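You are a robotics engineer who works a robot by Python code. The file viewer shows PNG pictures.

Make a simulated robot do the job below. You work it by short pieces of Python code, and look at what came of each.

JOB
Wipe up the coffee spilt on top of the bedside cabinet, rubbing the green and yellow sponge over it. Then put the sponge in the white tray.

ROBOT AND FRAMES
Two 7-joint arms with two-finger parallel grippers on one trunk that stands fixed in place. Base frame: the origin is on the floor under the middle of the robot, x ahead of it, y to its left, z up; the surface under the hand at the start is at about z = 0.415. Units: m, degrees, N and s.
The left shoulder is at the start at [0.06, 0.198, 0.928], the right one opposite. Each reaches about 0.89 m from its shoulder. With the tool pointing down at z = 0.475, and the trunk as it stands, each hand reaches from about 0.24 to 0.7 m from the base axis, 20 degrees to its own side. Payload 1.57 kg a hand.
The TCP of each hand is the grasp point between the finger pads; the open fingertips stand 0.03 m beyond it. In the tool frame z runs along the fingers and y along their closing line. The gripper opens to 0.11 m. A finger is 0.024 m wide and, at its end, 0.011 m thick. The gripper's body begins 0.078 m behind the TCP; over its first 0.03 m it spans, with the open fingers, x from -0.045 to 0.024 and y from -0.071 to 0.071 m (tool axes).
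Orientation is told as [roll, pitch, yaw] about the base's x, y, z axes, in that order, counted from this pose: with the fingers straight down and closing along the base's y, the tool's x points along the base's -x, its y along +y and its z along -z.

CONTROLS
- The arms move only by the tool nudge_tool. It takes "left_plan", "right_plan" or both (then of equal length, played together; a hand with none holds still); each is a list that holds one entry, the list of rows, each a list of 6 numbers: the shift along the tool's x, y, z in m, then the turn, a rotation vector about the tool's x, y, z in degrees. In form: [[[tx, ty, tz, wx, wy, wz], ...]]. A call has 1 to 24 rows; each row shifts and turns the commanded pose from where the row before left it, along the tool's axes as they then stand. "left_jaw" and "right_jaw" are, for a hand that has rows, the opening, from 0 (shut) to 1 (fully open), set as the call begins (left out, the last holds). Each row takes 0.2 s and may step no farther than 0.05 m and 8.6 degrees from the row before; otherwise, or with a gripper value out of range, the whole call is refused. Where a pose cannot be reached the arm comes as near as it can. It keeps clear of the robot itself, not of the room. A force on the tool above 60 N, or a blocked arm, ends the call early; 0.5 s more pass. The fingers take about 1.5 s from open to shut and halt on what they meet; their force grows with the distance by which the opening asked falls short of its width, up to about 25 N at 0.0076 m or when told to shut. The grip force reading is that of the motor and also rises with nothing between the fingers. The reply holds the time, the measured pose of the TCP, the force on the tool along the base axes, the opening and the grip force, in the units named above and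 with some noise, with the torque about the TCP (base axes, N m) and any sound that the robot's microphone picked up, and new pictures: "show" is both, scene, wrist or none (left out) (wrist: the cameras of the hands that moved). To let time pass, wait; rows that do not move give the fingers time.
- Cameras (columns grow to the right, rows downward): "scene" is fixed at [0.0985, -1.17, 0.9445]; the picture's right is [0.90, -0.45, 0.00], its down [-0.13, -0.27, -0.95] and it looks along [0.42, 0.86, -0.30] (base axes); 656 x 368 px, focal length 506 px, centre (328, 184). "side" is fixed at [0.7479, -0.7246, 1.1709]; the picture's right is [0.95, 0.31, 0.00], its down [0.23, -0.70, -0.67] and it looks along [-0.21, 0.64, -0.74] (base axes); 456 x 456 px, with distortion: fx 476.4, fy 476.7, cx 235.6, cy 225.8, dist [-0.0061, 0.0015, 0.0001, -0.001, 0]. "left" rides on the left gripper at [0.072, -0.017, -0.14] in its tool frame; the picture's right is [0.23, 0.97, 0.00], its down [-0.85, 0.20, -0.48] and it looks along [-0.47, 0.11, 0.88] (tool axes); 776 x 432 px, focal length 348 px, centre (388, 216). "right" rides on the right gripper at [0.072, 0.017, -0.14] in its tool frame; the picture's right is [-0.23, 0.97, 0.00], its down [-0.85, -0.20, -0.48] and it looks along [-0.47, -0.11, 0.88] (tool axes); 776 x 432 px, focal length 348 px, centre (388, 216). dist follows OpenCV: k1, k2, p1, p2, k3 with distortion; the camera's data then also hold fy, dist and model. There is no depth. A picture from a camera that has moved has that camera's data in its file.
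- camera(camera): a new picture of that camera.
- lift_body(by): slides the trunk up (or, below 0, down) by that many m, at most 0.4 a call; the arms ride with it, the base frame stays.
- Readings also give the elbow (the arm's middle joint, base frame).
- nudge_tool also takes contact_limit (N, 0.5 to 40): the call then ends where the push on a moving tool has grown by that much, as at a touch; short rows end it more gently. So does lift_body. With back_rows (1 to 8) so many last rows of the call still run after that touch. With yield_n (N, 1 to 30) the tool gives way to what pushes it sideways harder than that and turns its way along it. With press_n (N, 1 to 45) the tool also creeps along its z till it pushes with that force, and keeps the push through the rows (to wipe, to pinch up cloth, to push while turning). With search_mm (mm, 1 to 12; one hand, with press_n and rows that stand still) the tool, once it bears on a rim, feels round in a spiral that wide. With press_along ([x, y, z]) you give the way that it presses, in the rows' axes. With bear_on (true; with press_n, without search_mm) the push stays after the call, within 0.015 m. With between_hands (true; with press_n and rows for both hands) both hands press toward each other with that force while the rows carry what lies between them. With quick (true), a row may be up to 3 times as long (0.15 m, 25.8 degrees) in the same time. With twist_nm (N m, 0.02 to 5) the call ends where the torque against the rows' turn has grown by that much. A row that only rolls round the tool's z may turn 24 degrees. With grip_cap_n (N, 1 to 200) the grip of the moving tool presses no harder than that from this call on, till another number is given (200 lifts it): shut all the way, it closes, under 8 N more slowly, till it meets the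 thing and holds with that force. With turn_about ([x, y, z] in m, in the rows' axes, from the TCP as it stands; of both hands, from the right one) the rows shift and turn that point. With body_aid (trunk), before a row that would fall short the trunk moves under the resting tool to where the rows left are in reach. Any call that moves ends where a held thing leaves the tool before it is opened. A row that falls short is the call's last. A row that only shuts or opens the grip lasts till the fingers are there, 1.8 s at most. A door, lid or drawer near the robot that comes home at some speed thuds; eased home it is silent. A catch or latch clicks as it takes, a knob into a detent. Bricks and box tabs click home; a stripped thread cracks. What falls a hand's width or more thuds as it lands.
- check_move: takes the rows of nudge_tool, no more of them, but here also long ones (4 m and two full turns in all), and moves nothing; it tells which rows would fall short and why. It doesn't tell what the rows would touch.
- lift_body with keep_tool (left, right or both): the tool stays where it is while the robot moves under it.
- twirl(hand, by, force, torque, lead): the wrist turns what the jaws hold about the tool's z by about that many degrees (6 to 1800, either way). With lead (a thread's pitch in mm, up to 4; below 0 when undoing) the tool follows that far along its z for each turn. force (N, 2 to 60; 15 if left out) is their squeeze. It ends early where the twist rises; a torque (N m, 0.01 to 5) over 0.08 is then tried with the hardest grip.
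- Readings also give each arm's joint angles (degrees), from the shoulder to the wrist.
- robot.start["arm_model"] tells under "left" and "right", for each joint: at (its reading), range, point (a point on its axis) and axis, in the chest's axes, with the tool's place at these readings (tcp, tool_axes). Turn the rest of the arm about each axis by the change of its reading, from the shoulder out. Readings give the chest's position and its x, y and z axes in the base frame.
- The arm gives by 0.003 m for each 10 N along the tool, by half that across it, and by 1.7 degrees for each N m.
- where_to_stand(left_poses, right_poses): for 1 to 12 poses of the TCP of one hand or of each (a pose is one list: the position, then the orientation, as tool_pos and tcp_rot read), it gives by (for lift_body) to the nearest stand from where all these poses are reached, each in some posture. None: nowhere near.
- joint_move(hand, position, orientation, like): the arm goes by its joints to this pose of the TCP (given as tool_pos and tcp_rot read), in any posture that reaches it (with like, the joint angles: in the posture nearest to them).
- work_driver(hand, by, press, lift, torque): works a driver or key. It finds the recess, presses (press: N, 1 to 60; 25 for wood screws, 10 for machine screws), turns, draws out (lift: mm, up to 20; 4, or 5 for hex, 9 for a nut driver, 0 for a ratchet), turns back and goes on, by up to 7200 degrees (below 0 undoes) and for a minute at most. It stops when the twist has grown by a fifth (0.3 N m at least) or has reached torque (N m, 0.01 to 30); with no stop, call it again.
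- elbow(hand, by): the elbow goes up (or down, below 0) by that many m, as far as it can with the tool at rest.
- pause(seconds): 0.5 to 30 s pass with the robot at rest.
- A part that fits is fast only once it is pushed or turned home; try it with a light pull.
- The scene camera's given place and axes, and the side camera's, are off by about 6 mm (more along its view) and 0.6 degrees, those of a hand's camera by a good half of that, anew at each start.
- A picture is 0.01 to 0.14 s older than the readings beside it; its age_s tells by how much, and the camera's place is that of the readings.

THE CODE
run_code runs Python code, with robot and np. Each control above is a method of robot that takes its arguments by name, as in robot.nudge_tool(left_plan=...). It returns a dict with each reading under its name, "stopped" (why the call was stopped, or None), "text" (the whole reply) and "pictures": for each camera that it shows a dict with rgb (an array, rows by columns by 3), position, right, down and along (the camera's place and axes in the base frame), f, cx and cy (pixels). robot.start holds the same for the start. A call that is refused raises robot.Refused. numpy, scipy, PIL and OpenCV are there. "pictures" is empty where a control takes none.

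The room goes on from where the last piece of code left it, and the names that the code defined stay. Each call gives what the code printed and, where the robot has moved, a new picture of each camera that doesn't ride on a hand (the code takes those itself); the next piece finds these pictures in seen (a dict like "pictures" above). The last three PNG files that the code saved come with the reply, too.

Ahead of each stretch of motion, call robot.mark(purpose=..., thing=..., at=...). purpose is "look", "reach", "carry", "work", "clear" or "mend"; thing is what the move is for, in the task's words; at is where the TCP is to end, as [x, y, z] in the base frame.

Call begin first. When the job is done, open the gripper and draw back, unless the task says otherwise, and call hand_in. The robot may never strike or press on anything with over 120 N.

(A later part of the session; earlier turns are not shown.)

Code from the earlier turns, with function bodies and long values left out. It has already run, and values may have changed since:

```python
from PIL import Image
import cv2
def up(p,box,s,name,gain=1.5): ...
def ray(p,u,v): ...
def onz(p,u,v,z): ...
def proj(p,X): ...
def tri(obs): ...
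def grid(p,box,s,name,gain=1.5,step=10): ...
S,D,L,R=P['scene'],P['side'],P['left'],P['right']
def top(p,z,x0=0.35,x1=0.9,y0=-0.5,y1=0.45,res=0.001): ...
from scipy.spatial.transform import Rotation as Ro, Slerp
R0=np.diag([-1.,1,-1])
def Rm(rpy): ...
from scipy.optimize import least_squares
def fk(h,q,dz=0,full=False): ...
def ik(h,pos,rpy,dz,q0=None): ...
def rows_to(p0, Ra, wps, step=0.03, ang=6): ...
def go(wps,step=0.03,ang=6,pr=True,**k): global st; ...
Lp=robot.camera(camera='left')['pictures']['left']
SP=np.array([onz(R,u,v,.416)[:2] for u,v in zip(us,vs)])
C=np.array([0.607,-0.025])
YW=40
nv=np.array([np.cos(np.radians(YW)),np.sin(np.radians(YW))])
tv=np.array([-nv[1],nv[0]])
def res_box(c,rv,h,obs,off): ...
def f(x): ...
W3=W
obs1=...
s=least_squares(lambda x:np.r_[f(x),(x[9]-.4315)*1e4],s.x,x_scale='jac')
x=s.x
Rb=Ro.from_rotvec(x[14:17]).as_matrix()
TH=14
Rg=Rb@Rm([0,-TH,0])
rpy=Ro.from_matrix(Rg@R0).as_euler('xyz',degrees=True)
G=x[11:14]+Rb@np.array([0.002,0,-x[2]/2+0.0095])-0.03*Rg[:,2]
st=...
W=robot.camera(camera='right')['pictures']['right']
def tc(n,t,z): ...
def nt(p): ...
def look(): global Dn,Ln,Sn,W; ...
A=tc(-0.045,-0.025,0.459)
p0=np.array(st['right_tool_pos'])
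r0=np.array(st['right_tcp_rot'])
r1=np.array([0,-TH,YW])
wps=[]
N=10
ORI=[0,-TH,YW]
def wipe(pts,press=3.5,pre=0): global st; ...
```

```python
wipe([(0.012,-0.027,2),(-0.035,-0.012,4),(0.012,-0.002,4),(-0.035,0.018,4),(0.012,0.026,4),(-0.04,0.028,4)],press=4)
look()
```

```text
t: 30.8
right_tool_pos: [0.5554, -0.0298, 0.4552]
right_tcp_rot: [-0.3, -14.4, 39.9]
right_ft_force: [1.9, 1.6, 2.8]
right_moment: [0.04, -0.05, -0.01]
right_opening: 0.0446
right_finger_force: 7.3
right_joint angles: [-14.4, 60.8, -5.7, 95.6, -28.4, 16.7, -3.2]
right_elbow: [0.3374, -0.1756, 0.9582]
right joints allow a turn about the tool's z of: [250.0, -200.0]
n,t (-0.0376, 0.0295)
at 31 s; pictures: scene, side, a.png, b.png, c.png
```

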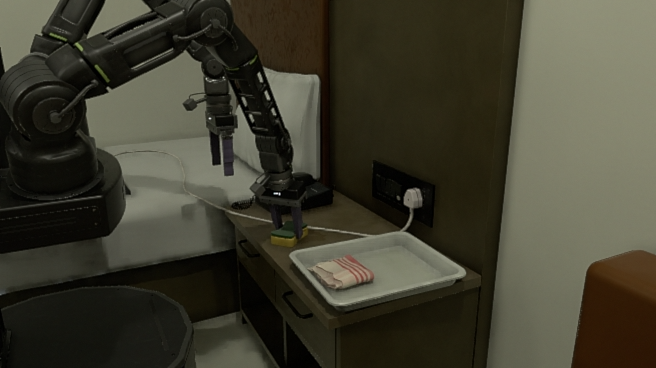

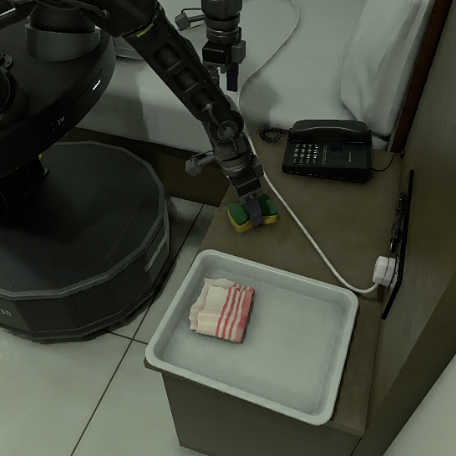

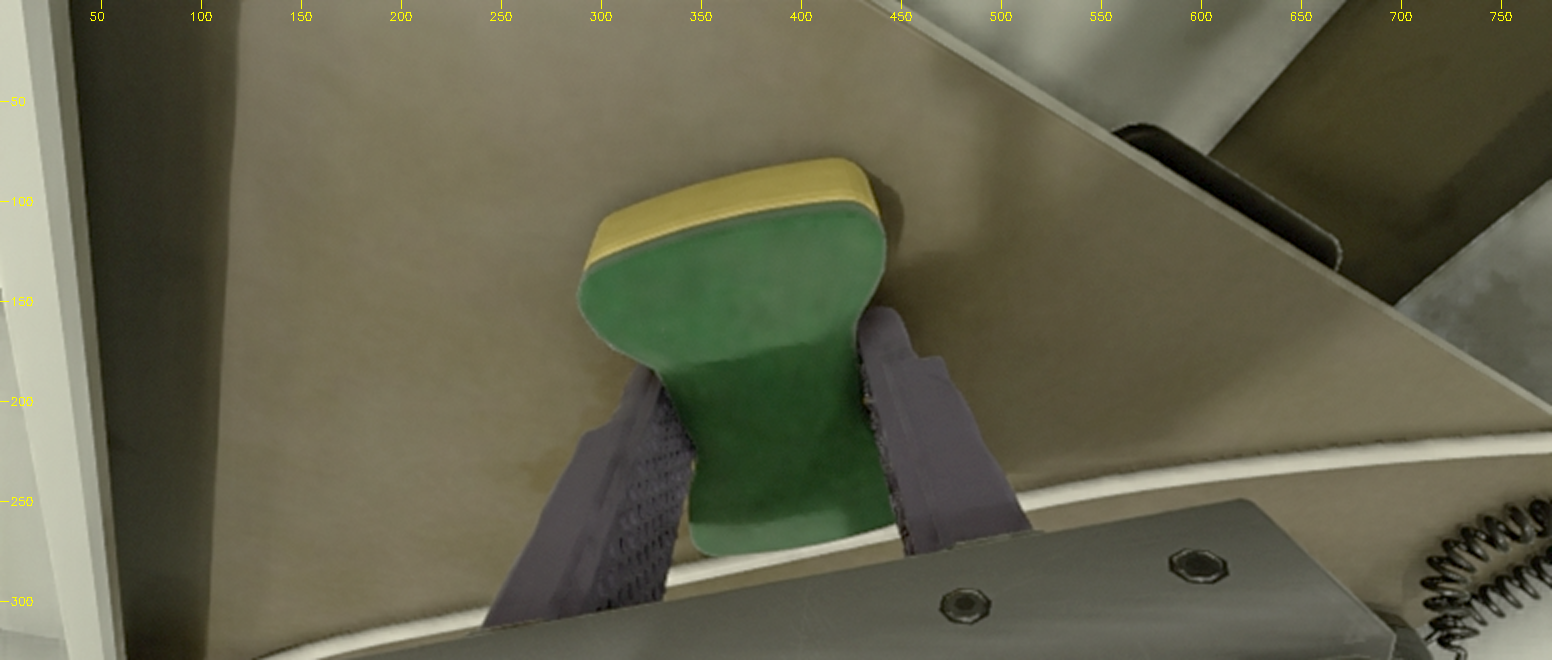

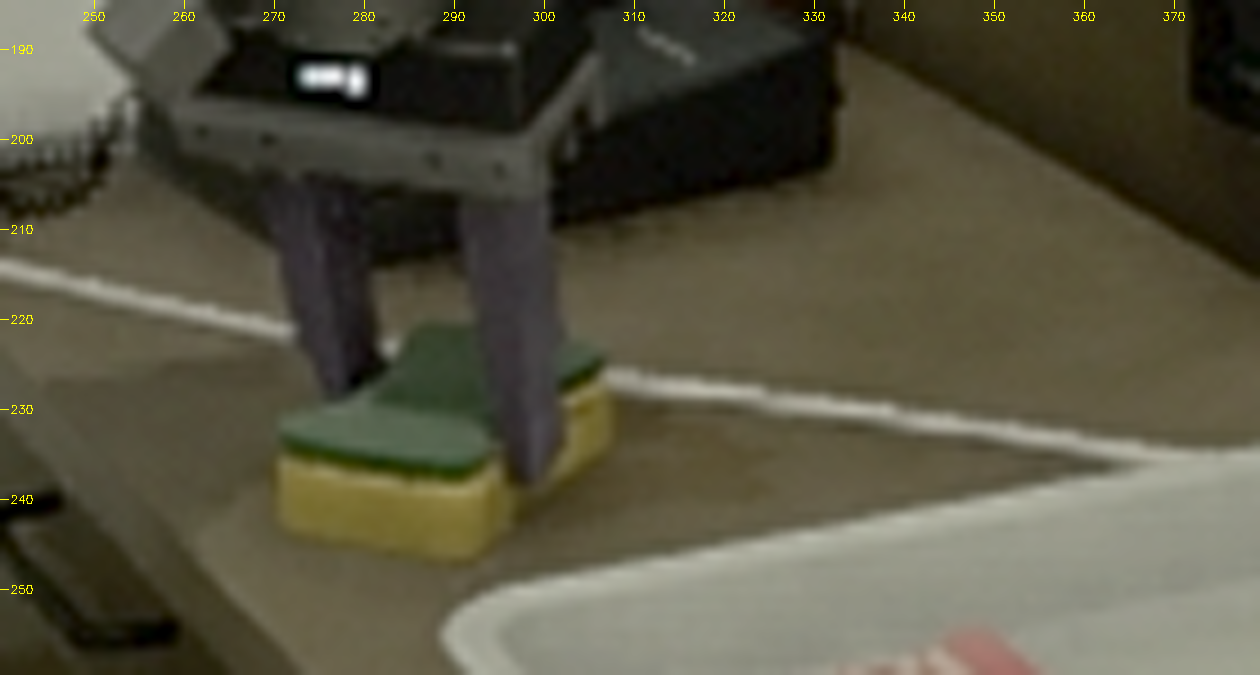

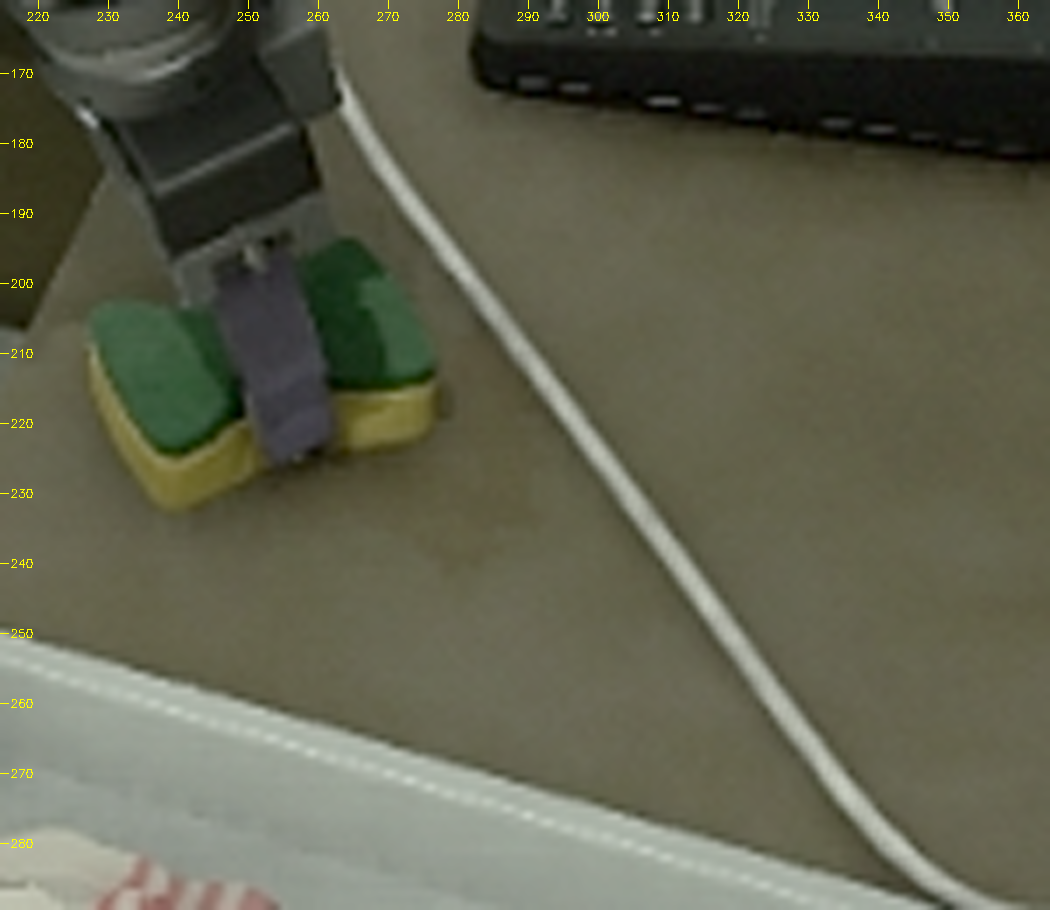

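```python
Dprev=Dn
wipe([(0.008,0.036,3),(0.012,-0.048,5),(0.013,0.038,5),(0.0,-0.048,5),(-0.014,0.042,5)],press=5)
def avg(c,k=6):
    ps=[robot.camera(camera=c)['pictures'][c] for _ in range(k)]
    p=dict(ps[0]);p['f32']=np.mean([q['rgb'].astype(np.float32) for q in ps],0);p['rgb']=p['f32'].round().astype(np.uint8);return p
def stain(p,off=(0,0),x0=.48,x1=.74,y0=-.16,y1=.10,res=.0005):
    xs=np.arange(x1,x0,-res); ys=np.arange(y1,y0,-res)
    X,Y=np.meshgrid(xs,ys,indexing='ij')
    uv=(proj(p,np.stack([X.ravel(),Y.ravel(),np.full(X.size,.416)],1))+off).astype(np.float32)
    im=cv2.remap(p.get('f32',p['rgb'].astype(np.float32)),uv[:,0].reshape(X.shape),uv[:,1].reshape(X.shape),cv2.INTER_CUBIC)
    g=cv2.GaussianBlur(im,(0,0),2)+1
    q=np.log(np.abs(g[...,2]/g[...,0]));q=q-np.median(q[im.sum(2)>30])
    e=np.clip(160+q*900,0,255).astype(np.uint8)
    return np.vstack([np.clip(im*2,0,255).astype(np.uint8),np.dstack([e]*3)])
def check():
    global W,Dn,Sn,Ln
    W,Dn,Sn,Ln=avg('right'),avg('side'),avg('scene'),avg('left')
    Image.fromarray(np.hstack([stain(Dn,(-2.7,3.2)),stain(Sn,(-2.3,1.4)),stain(Ln)])).save('b.png')
    grid(W,(0,0,776,330),2,'a.png',step=50)
check()
```

```text
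t: 35.9
right_tool_pos: [0.5669, -0.007, 0.4534]
right_tcp_rot: [-0.4, -14.0, 40.0]
right_ft_force: [1.1, -2.5, 4.1]
right_moment: [-0.09, -0.08, -0.05]
right_opening: 0.0446
right_finger_force: 7.4
right_joint angles: [-16.4, 63.8, -5.3, 90.5, -26.9, 19.8, -2.6]
right_elbow: [0.3436, -0.1601, 0.9514]
right joints allow a turn about the tool's z of: [240.0, -200.0]
n,t (-0.0141, 0.0396)
at 36 s; pictures: scene, side, b.png, a.png
```

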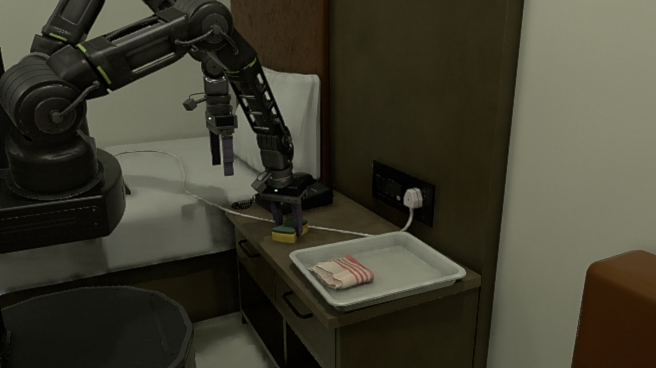

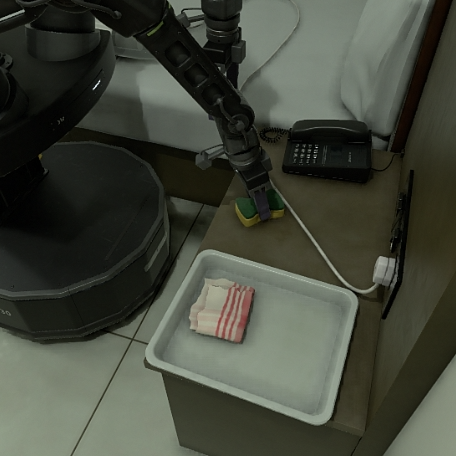

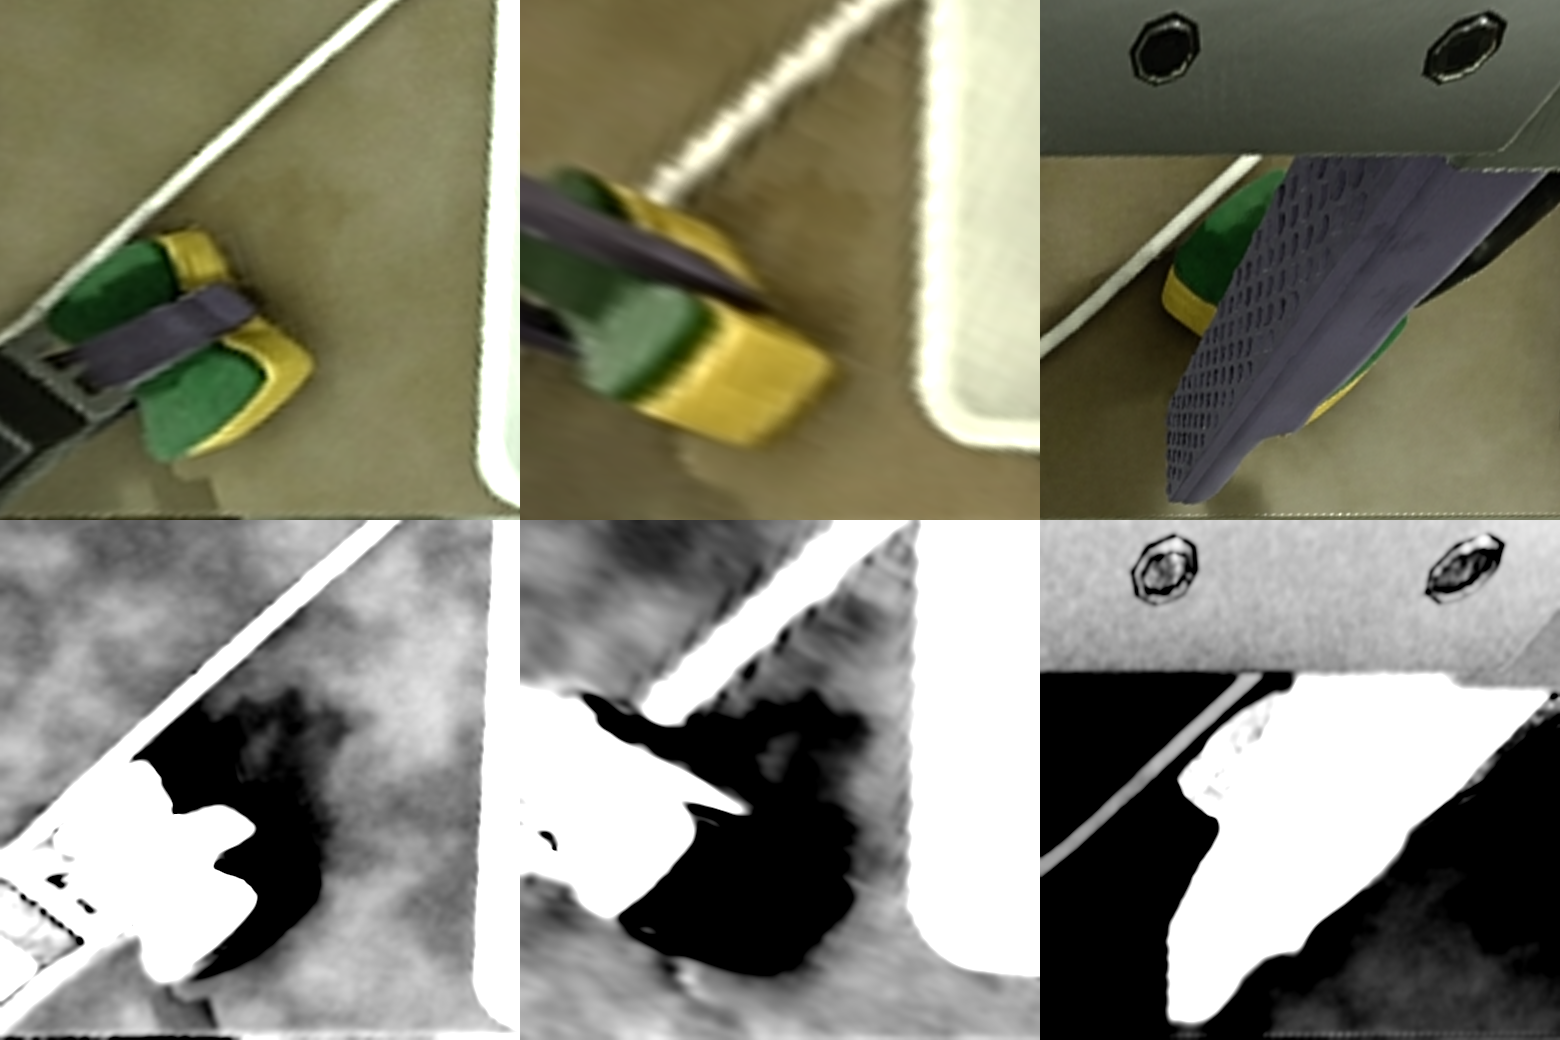

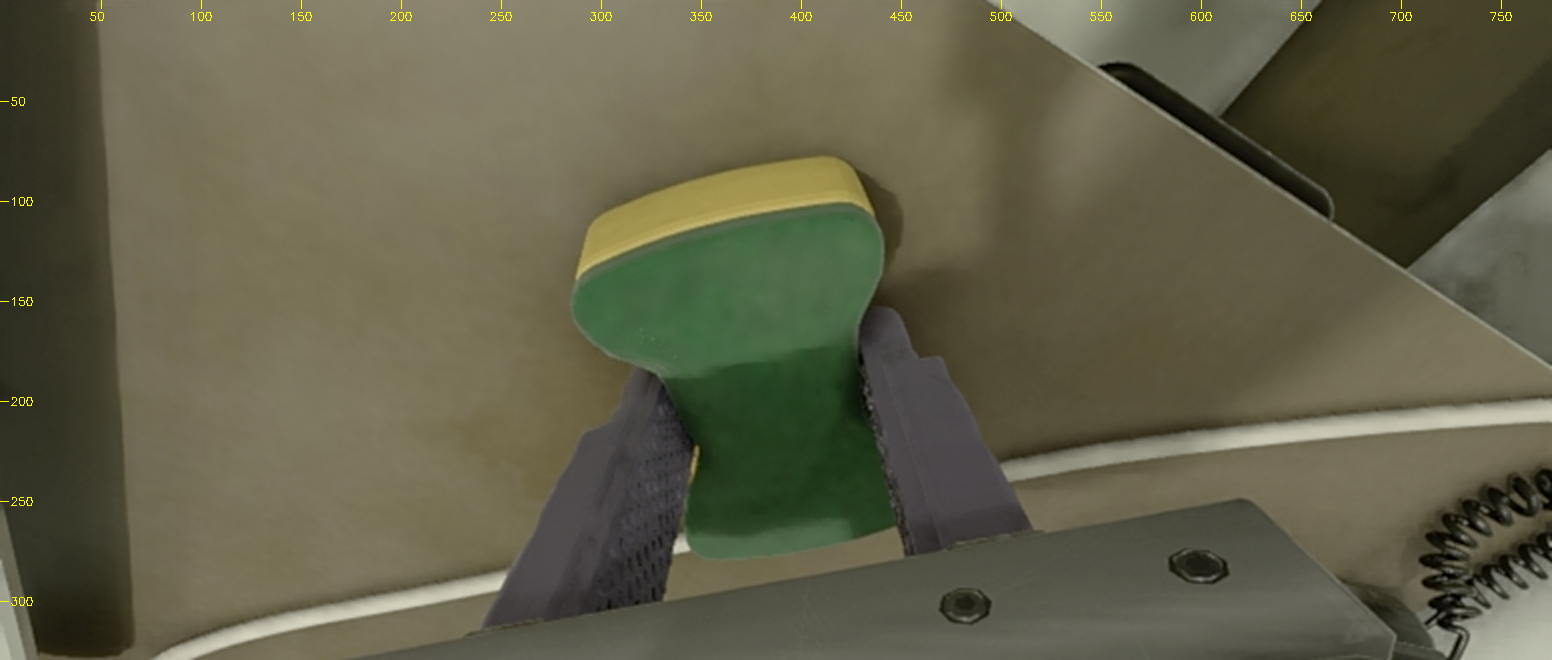

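```python
def meas(p):
    im=p.get('f32',p['rgb'].astype(float))
    ref=(im[244:252,278:295].reshape(-1,3).mean(0)+im[232:242,294:300].reshape(-1,3).mean(0))/2
    return [(im[v0:v1,u0:u1].reshape(-1,3).mean(0)/ref).round(3) for u0,u1,v0,v1 in [(278,284,234,240),(284,289,229,233),(276,284,227,233)]]
print(meas(D));print(meas(Dprev));print(meas(Dn))
def enh(p,box=(235,185,320,260),s=8):
    im=p.get('f32',p['rgb'].astype(np.float32))[box[1]:box[3],box[0]:box[2]]
    m=np.median(im.reshape(-1,3),0)
    return cv2.resize(np.clip(128+(im-m)*8,0,255).astype(np.uint8),None,fx=s,fy=s,interpolation=cv2.INTER_CUBIC)
Image.fromarray(np.hstack([enh(Dprev),enh(Dn)])).save('a.png')
Image.fromarray(enh(W,(120,120,330,300),5)).save('b.png')
```

```text
[array([0.327, 0.175, 0.058]), array([0.305, 0.163, 0.071]), array([0.305, 0.168, 0.082])]
[array([0.915, 0.89 , 0.783]), array([0.872, 0.835, 0.719]), array([0.862, 0.832, 0.72 ])]
[array([0.928, 0.909, 0.821], dtype=float32), array([0.87 , 0.848, 0.737], dtype=float32), array([0.864, 0.842, 0.739], dtype=float32)]
at 36 s; pictures: a.png, b.png
```

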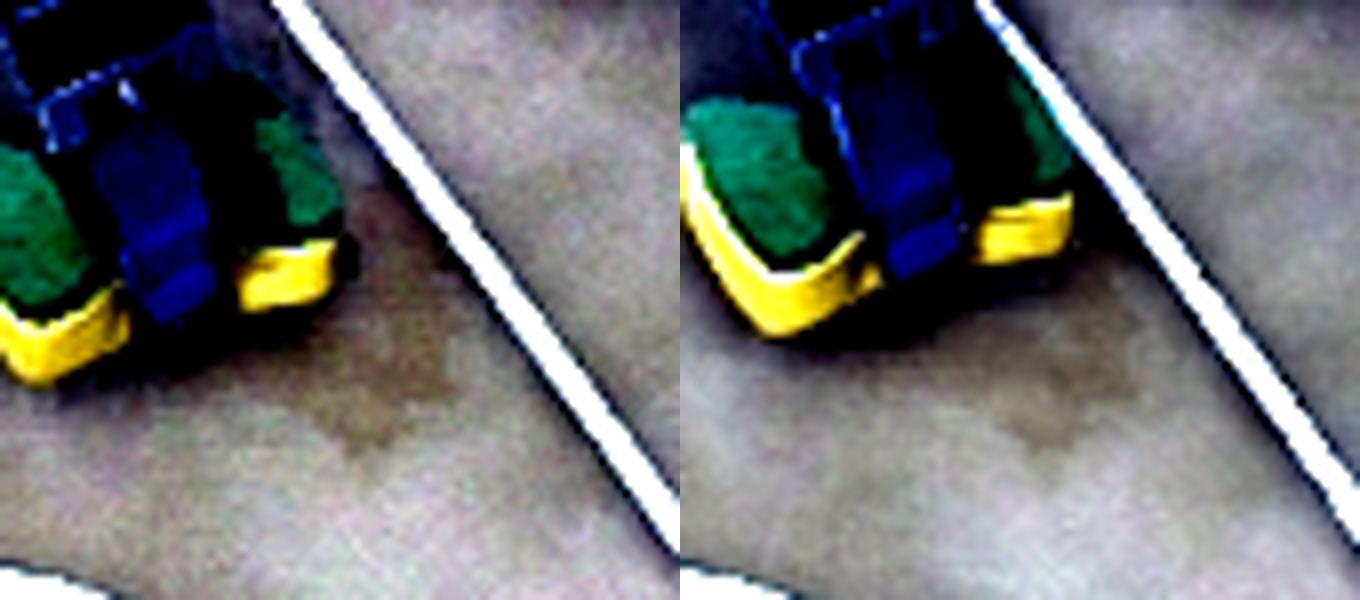

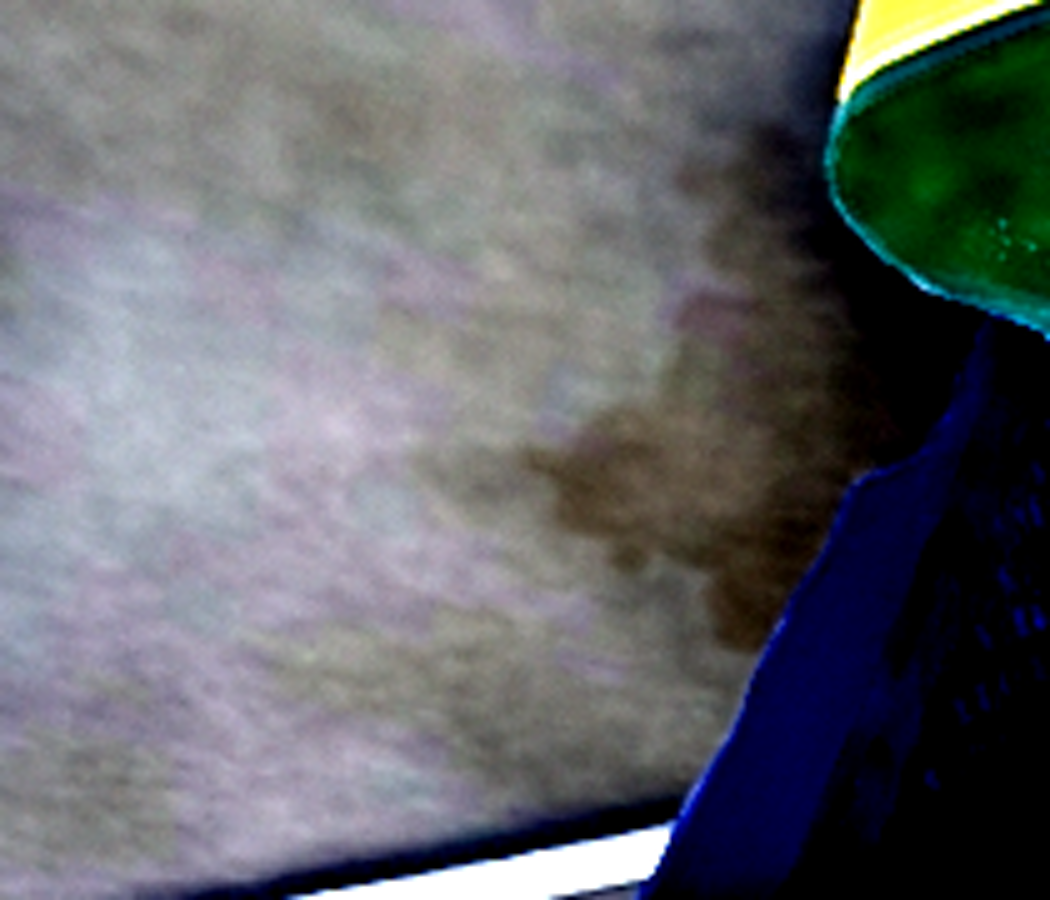

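```python
Dprev=Dn
wipe([(0.004,-0.06,3),(0.012,0.045,3),(0.012,-0.06,3),(0.012,0.045,3),(0.004,-0.06,3),(-0.005,0.045,3),(-0.012,-0.06,3),(-0.014,0.042,3)],press=6.5)
check()
print(meas(Dprev));print(meas(Dn))
Image.fromarray(np.hstack([enh(Dprev),enh(Dn)])).save('c.png')
Image.fromarray(enh(W,(120,120,330,300),5)).save('b.png')
```

```text
t: 41.2
right_tool_pos: [0.5661, -0.0063, 0.452]
right_tcp_rot: [0.0, -13.9, 39.9]
right_ft_force: [3.2, -2.7, 5.9]
right_moment: [-0.08, -0.1, 0.0]
right_opening: 0.0448
right_finger_force: 7.7
right_joint angles: [-16.0, 64.1, -5.1, 90.4, -26.4, 19.6, -3.3]
right_elbow: [0.3414, -0.1606, 0.9467]
right joints allow a turn about the tool's z of: [240.0, -190.0]
n,t (-0.0143, 0.0406)
[array([0.928, 0.909, 0.821], dtype=float32), array([0.87 , 0.848, 0.737], dtype=float32), array([0.864, 0.842, 0.739], dtype=float32)]
[array([0.943, 0.929, 0.86 ], dtype=float32), array([0.885, 0.867, 0.777], dtype=float32), array([0.887, 0.871, 0.785], dtype=float32)]
at 41 s; pictures: scene, side, a.png, c.png, b.png
```

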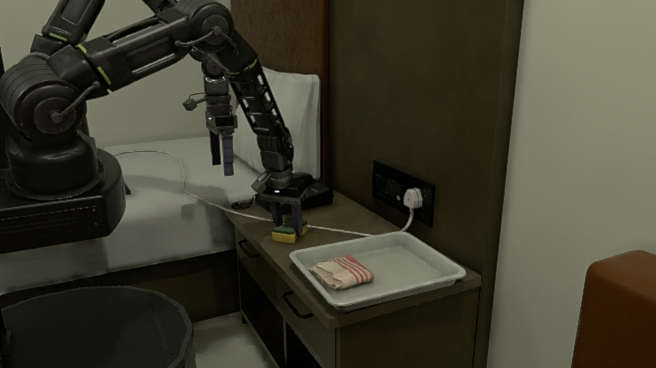

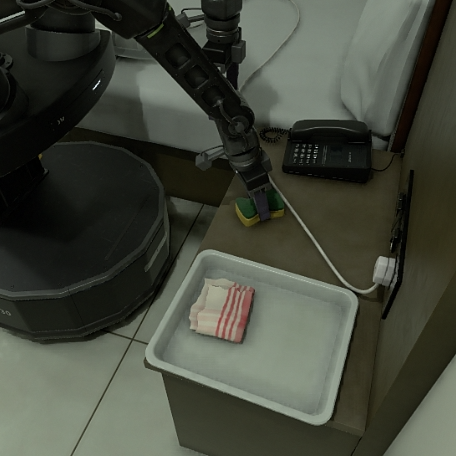

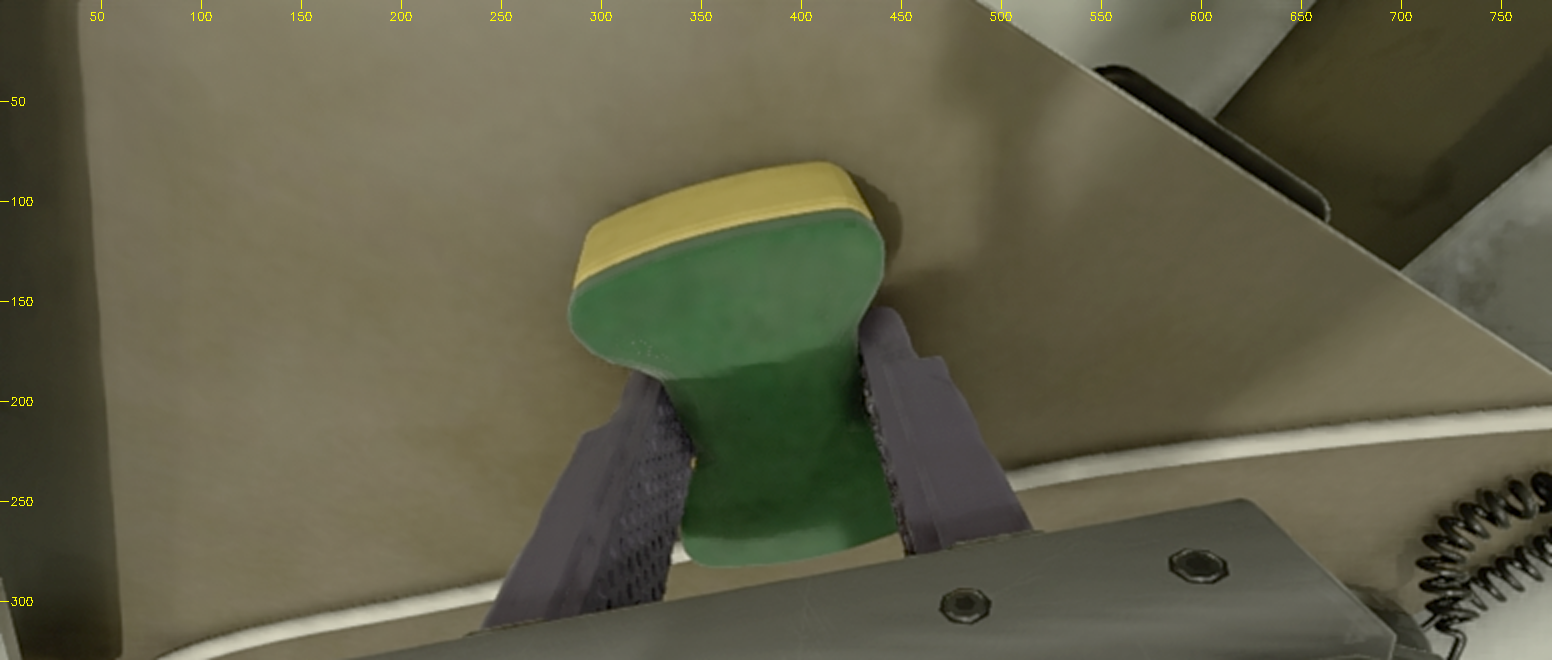

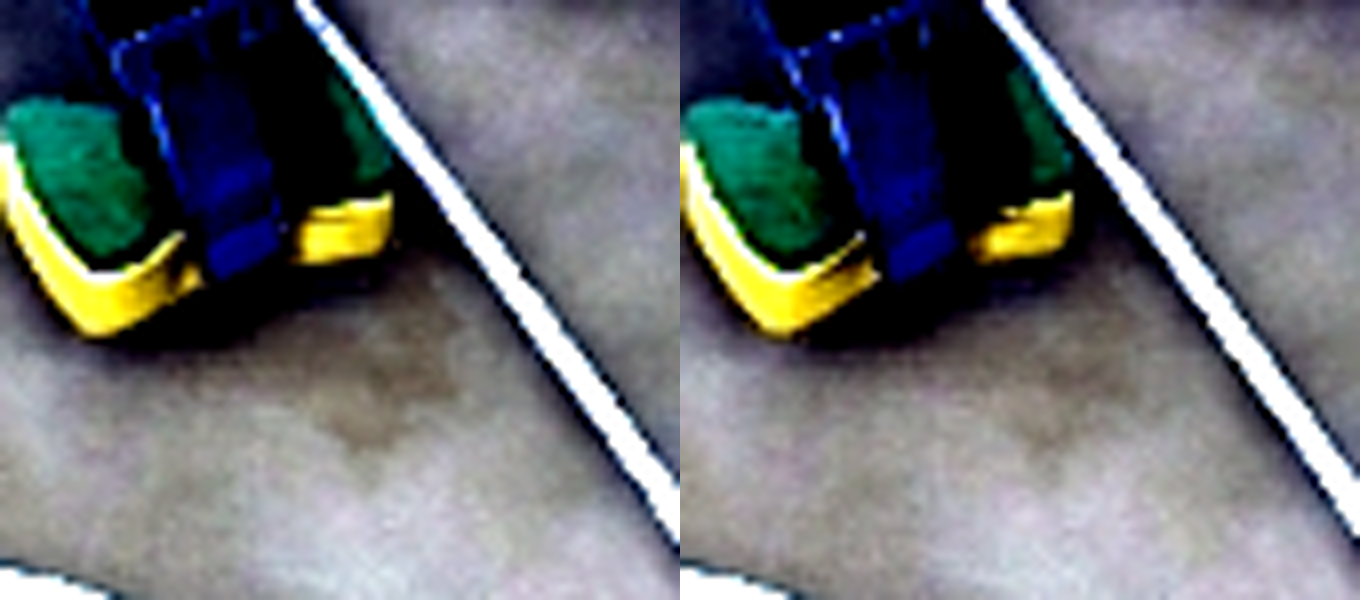

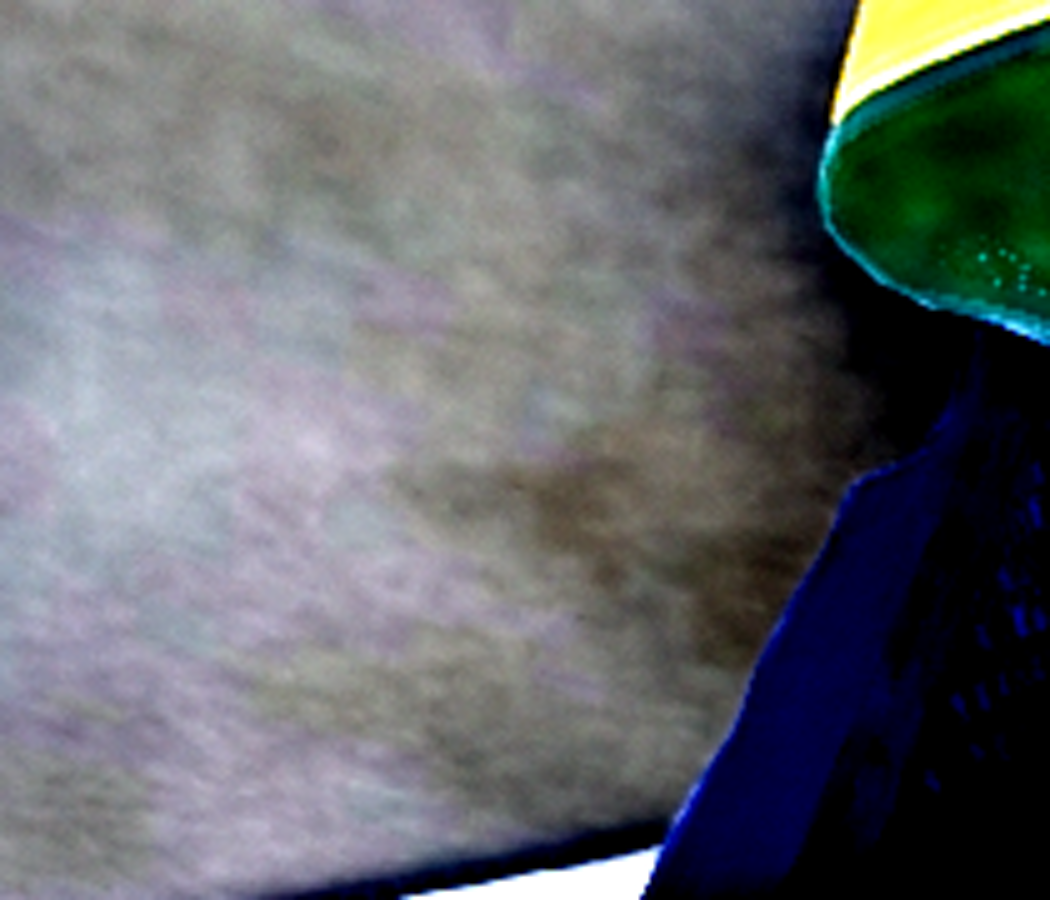

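```python
Dprev=Dn
wipe([(0.004,-0.06,3),(0.014,0.05,3),(0.015,-0.06,3),(0.015,0.05,3),(0.012,-0.06,3),(0.0,0.05,3),(-0.01,-0.06,3),(-0.01,0.05,3)],press=6.5)
if not st['stopped'] and st['right_tool_pos'][2]>0.4495:
    wipe([(0.004,-0.06,3),(0.014,0.05,3),(0.015,-0.06,3),(0.015,0.05,3),(0.015,-0.06,3),(0.012,0.05,3),(0.005,-0.07,4)],press=6.5)
check()
Image.fromarray(np.hstack([enh(Dn),enh(Sn,(260,190,345,265))])).save('c.png')
Image.fromarray(enh(W,(420,60,680,260),5)).save('b.png')
```

```text
t: 46.5
right_tool_pos: [0.5628, 0.0055, 0.4507]
right_tcp_rot: [0.1, -14.0, 40.2]
right_ft_force: [2.4, -2.9, 6.0]
right_moment: [-0.1, -0.14, -0.02]
right_opening: 0.0448
right_finger_force: 7.9
right_joint angles: [-17.4, 64.7, -5.3, 90.2, -25.9, 19.5, -2.5]
right_elbow: [0.3425, -0.1518, 0.9518]
right joints allow a turn about the tool's z of: [240.0, -200.0]
n,t (-0.0093, 0.0518)
t: 51.3
right_tool_pos: [0.6484, -0.0752, 0.4506]
right_tcp_rot: [1.0, -14.0, 40.2]
right_ft_force: [-2.4, 2.9, 7.8]
right_moment: [0.19, 0.12, 0.03]
right_opening: 0.0448
right_finger_force: 8.4
right_joint angles: [-1.2, 69.9, 3.0, 69.7, -24.8, 33.1, -20.1]
right_elbow: [0.3623, -0.2153, 0.9019]
right joints allow a turn about the tool's z of: [240.0, -170.0]
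n,t (0.0044, -0.0651)
at 51 s; pictures: scene, side, a.png, c.png, b.png
```

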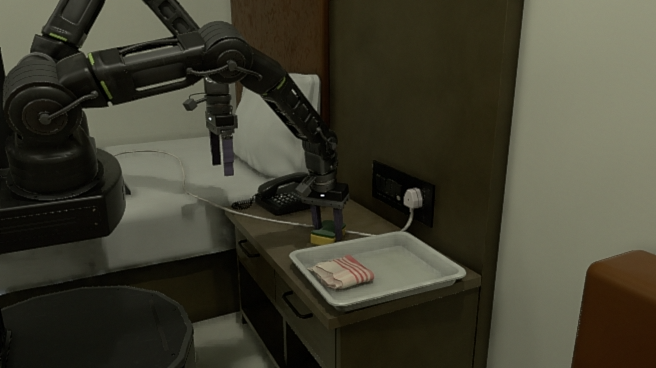

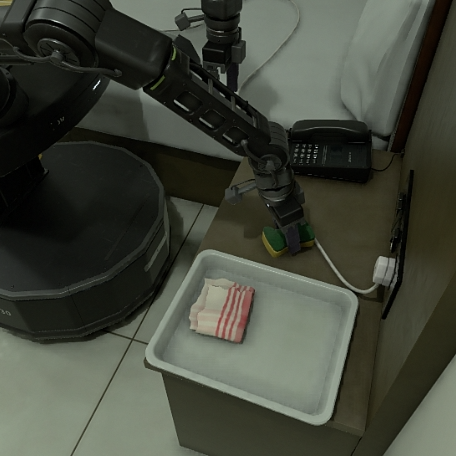

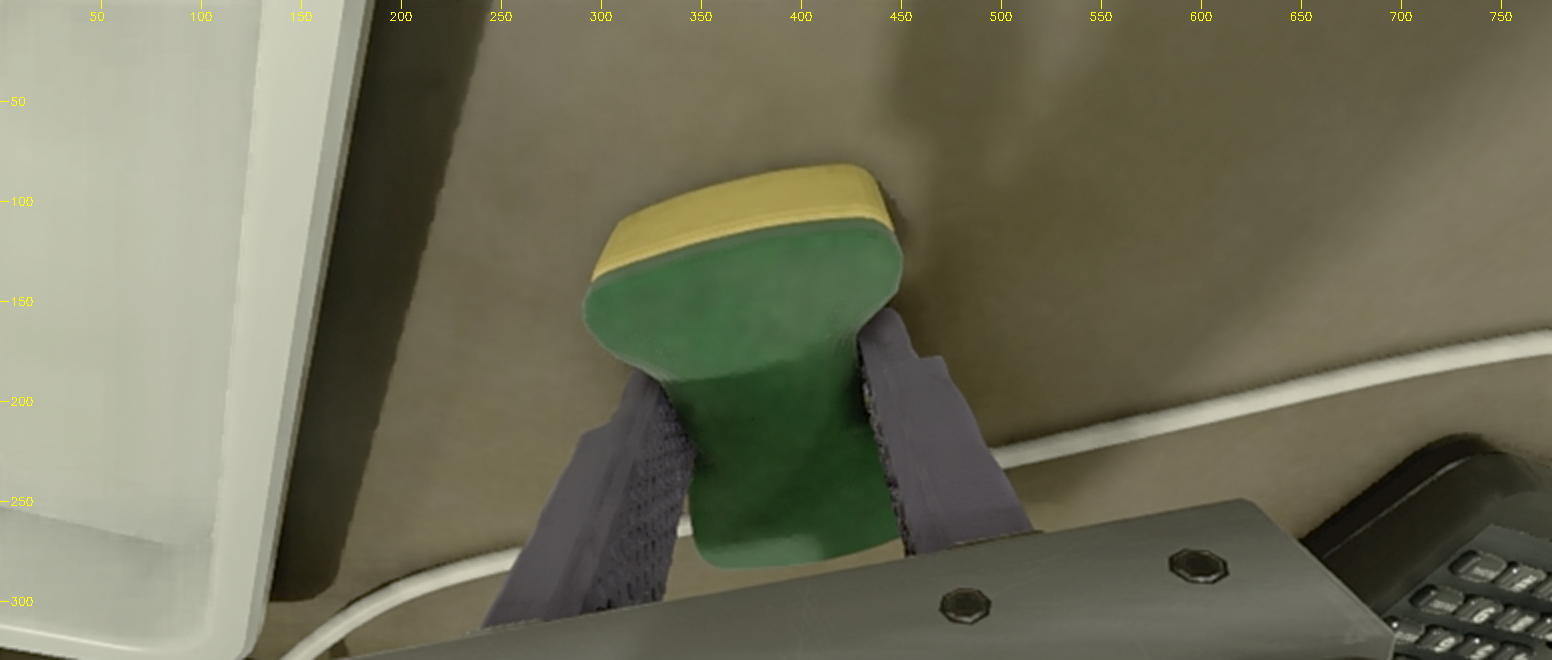

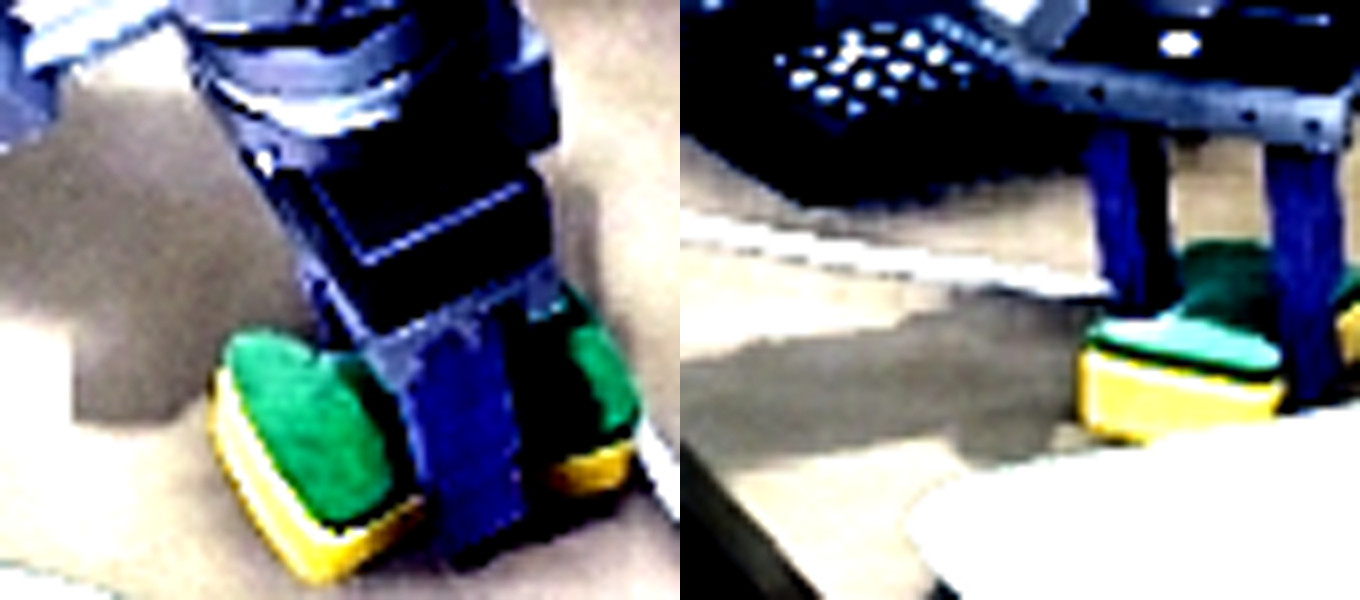

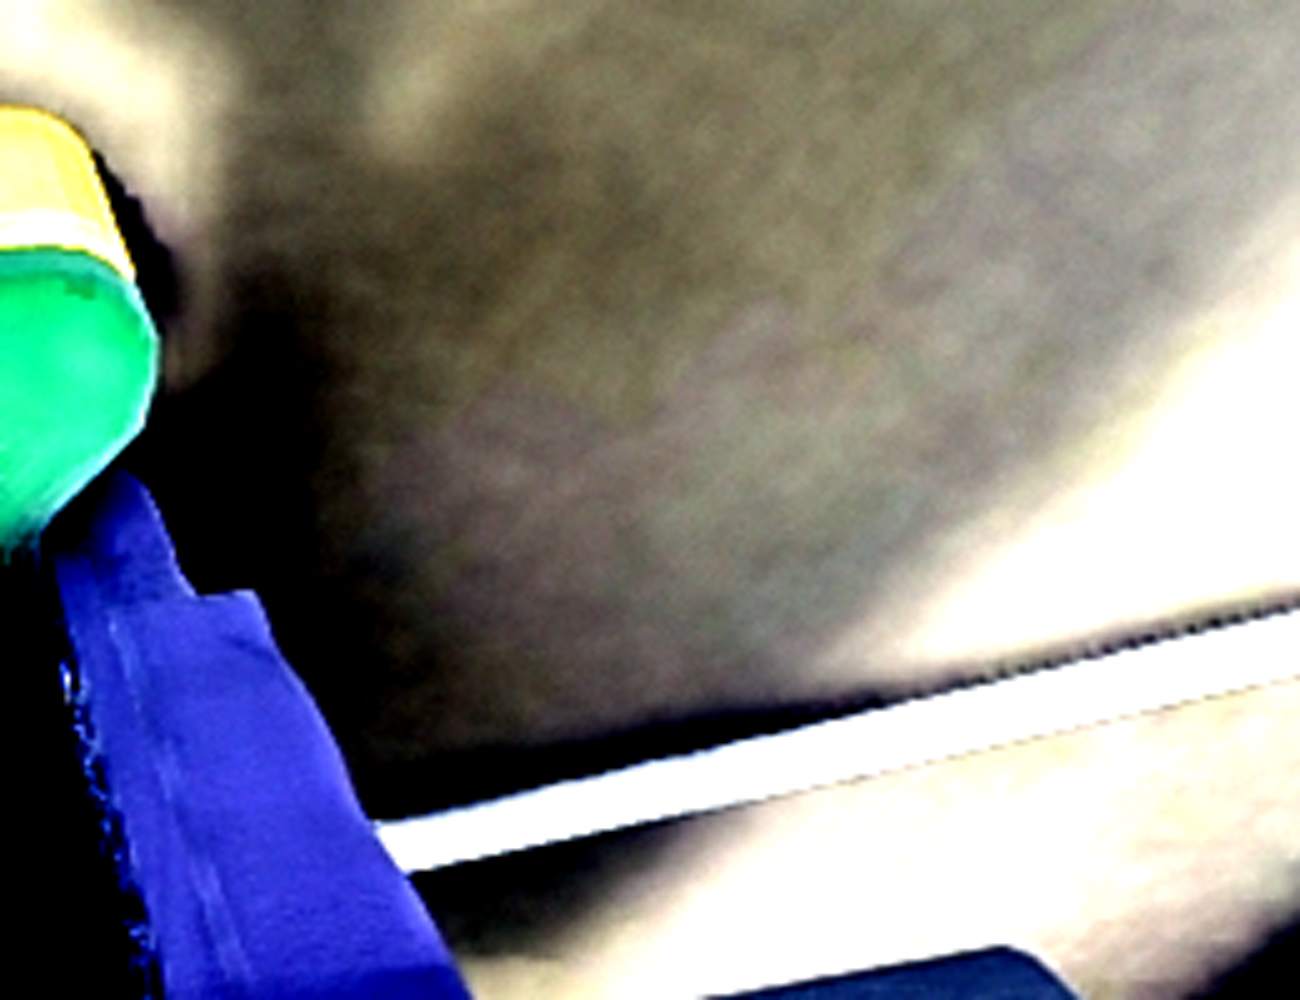

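```python
def ov(p,x0=.52,x1=.72,y0=-.12,y1=.10,res=.0003,off=(0,0)):
    q=dict(p);q['cx']=p['cx']+off[0];q['cy']=p['cy']+off[1]
    im=top(q,.416,x0,x1,y0,y1,res);raw=im.copy()
    m=np.zeros(im.shape[:2],np.uint8)
    for X,Y in SP+[-.001,-.004]: cv2.circle(m,(int((y1-Y)/res),int((x1-X)/res)),3,255,-1)
    cs,_=cv2.findContours(m,cv2.RETR_EXTERNAL,cv2.CHAIN_APPROX_NONE);cv2.drawContours(im,cs,-1,(255,0,0),1)
    md=np.median(raw[m>0],0)
    return np.hstack([im,np.clip(128+(raw-md)*4,0,255).astype(np.uint8)])
Image.fromarray(ov(W)).save('a.png');Image.fromarray(ov(Ln)).save('b.png');Image.fromarray(ov(Lp)).save('c.png')
```

```text
at 51 s; pictures: a.png, b.png, c.png
```

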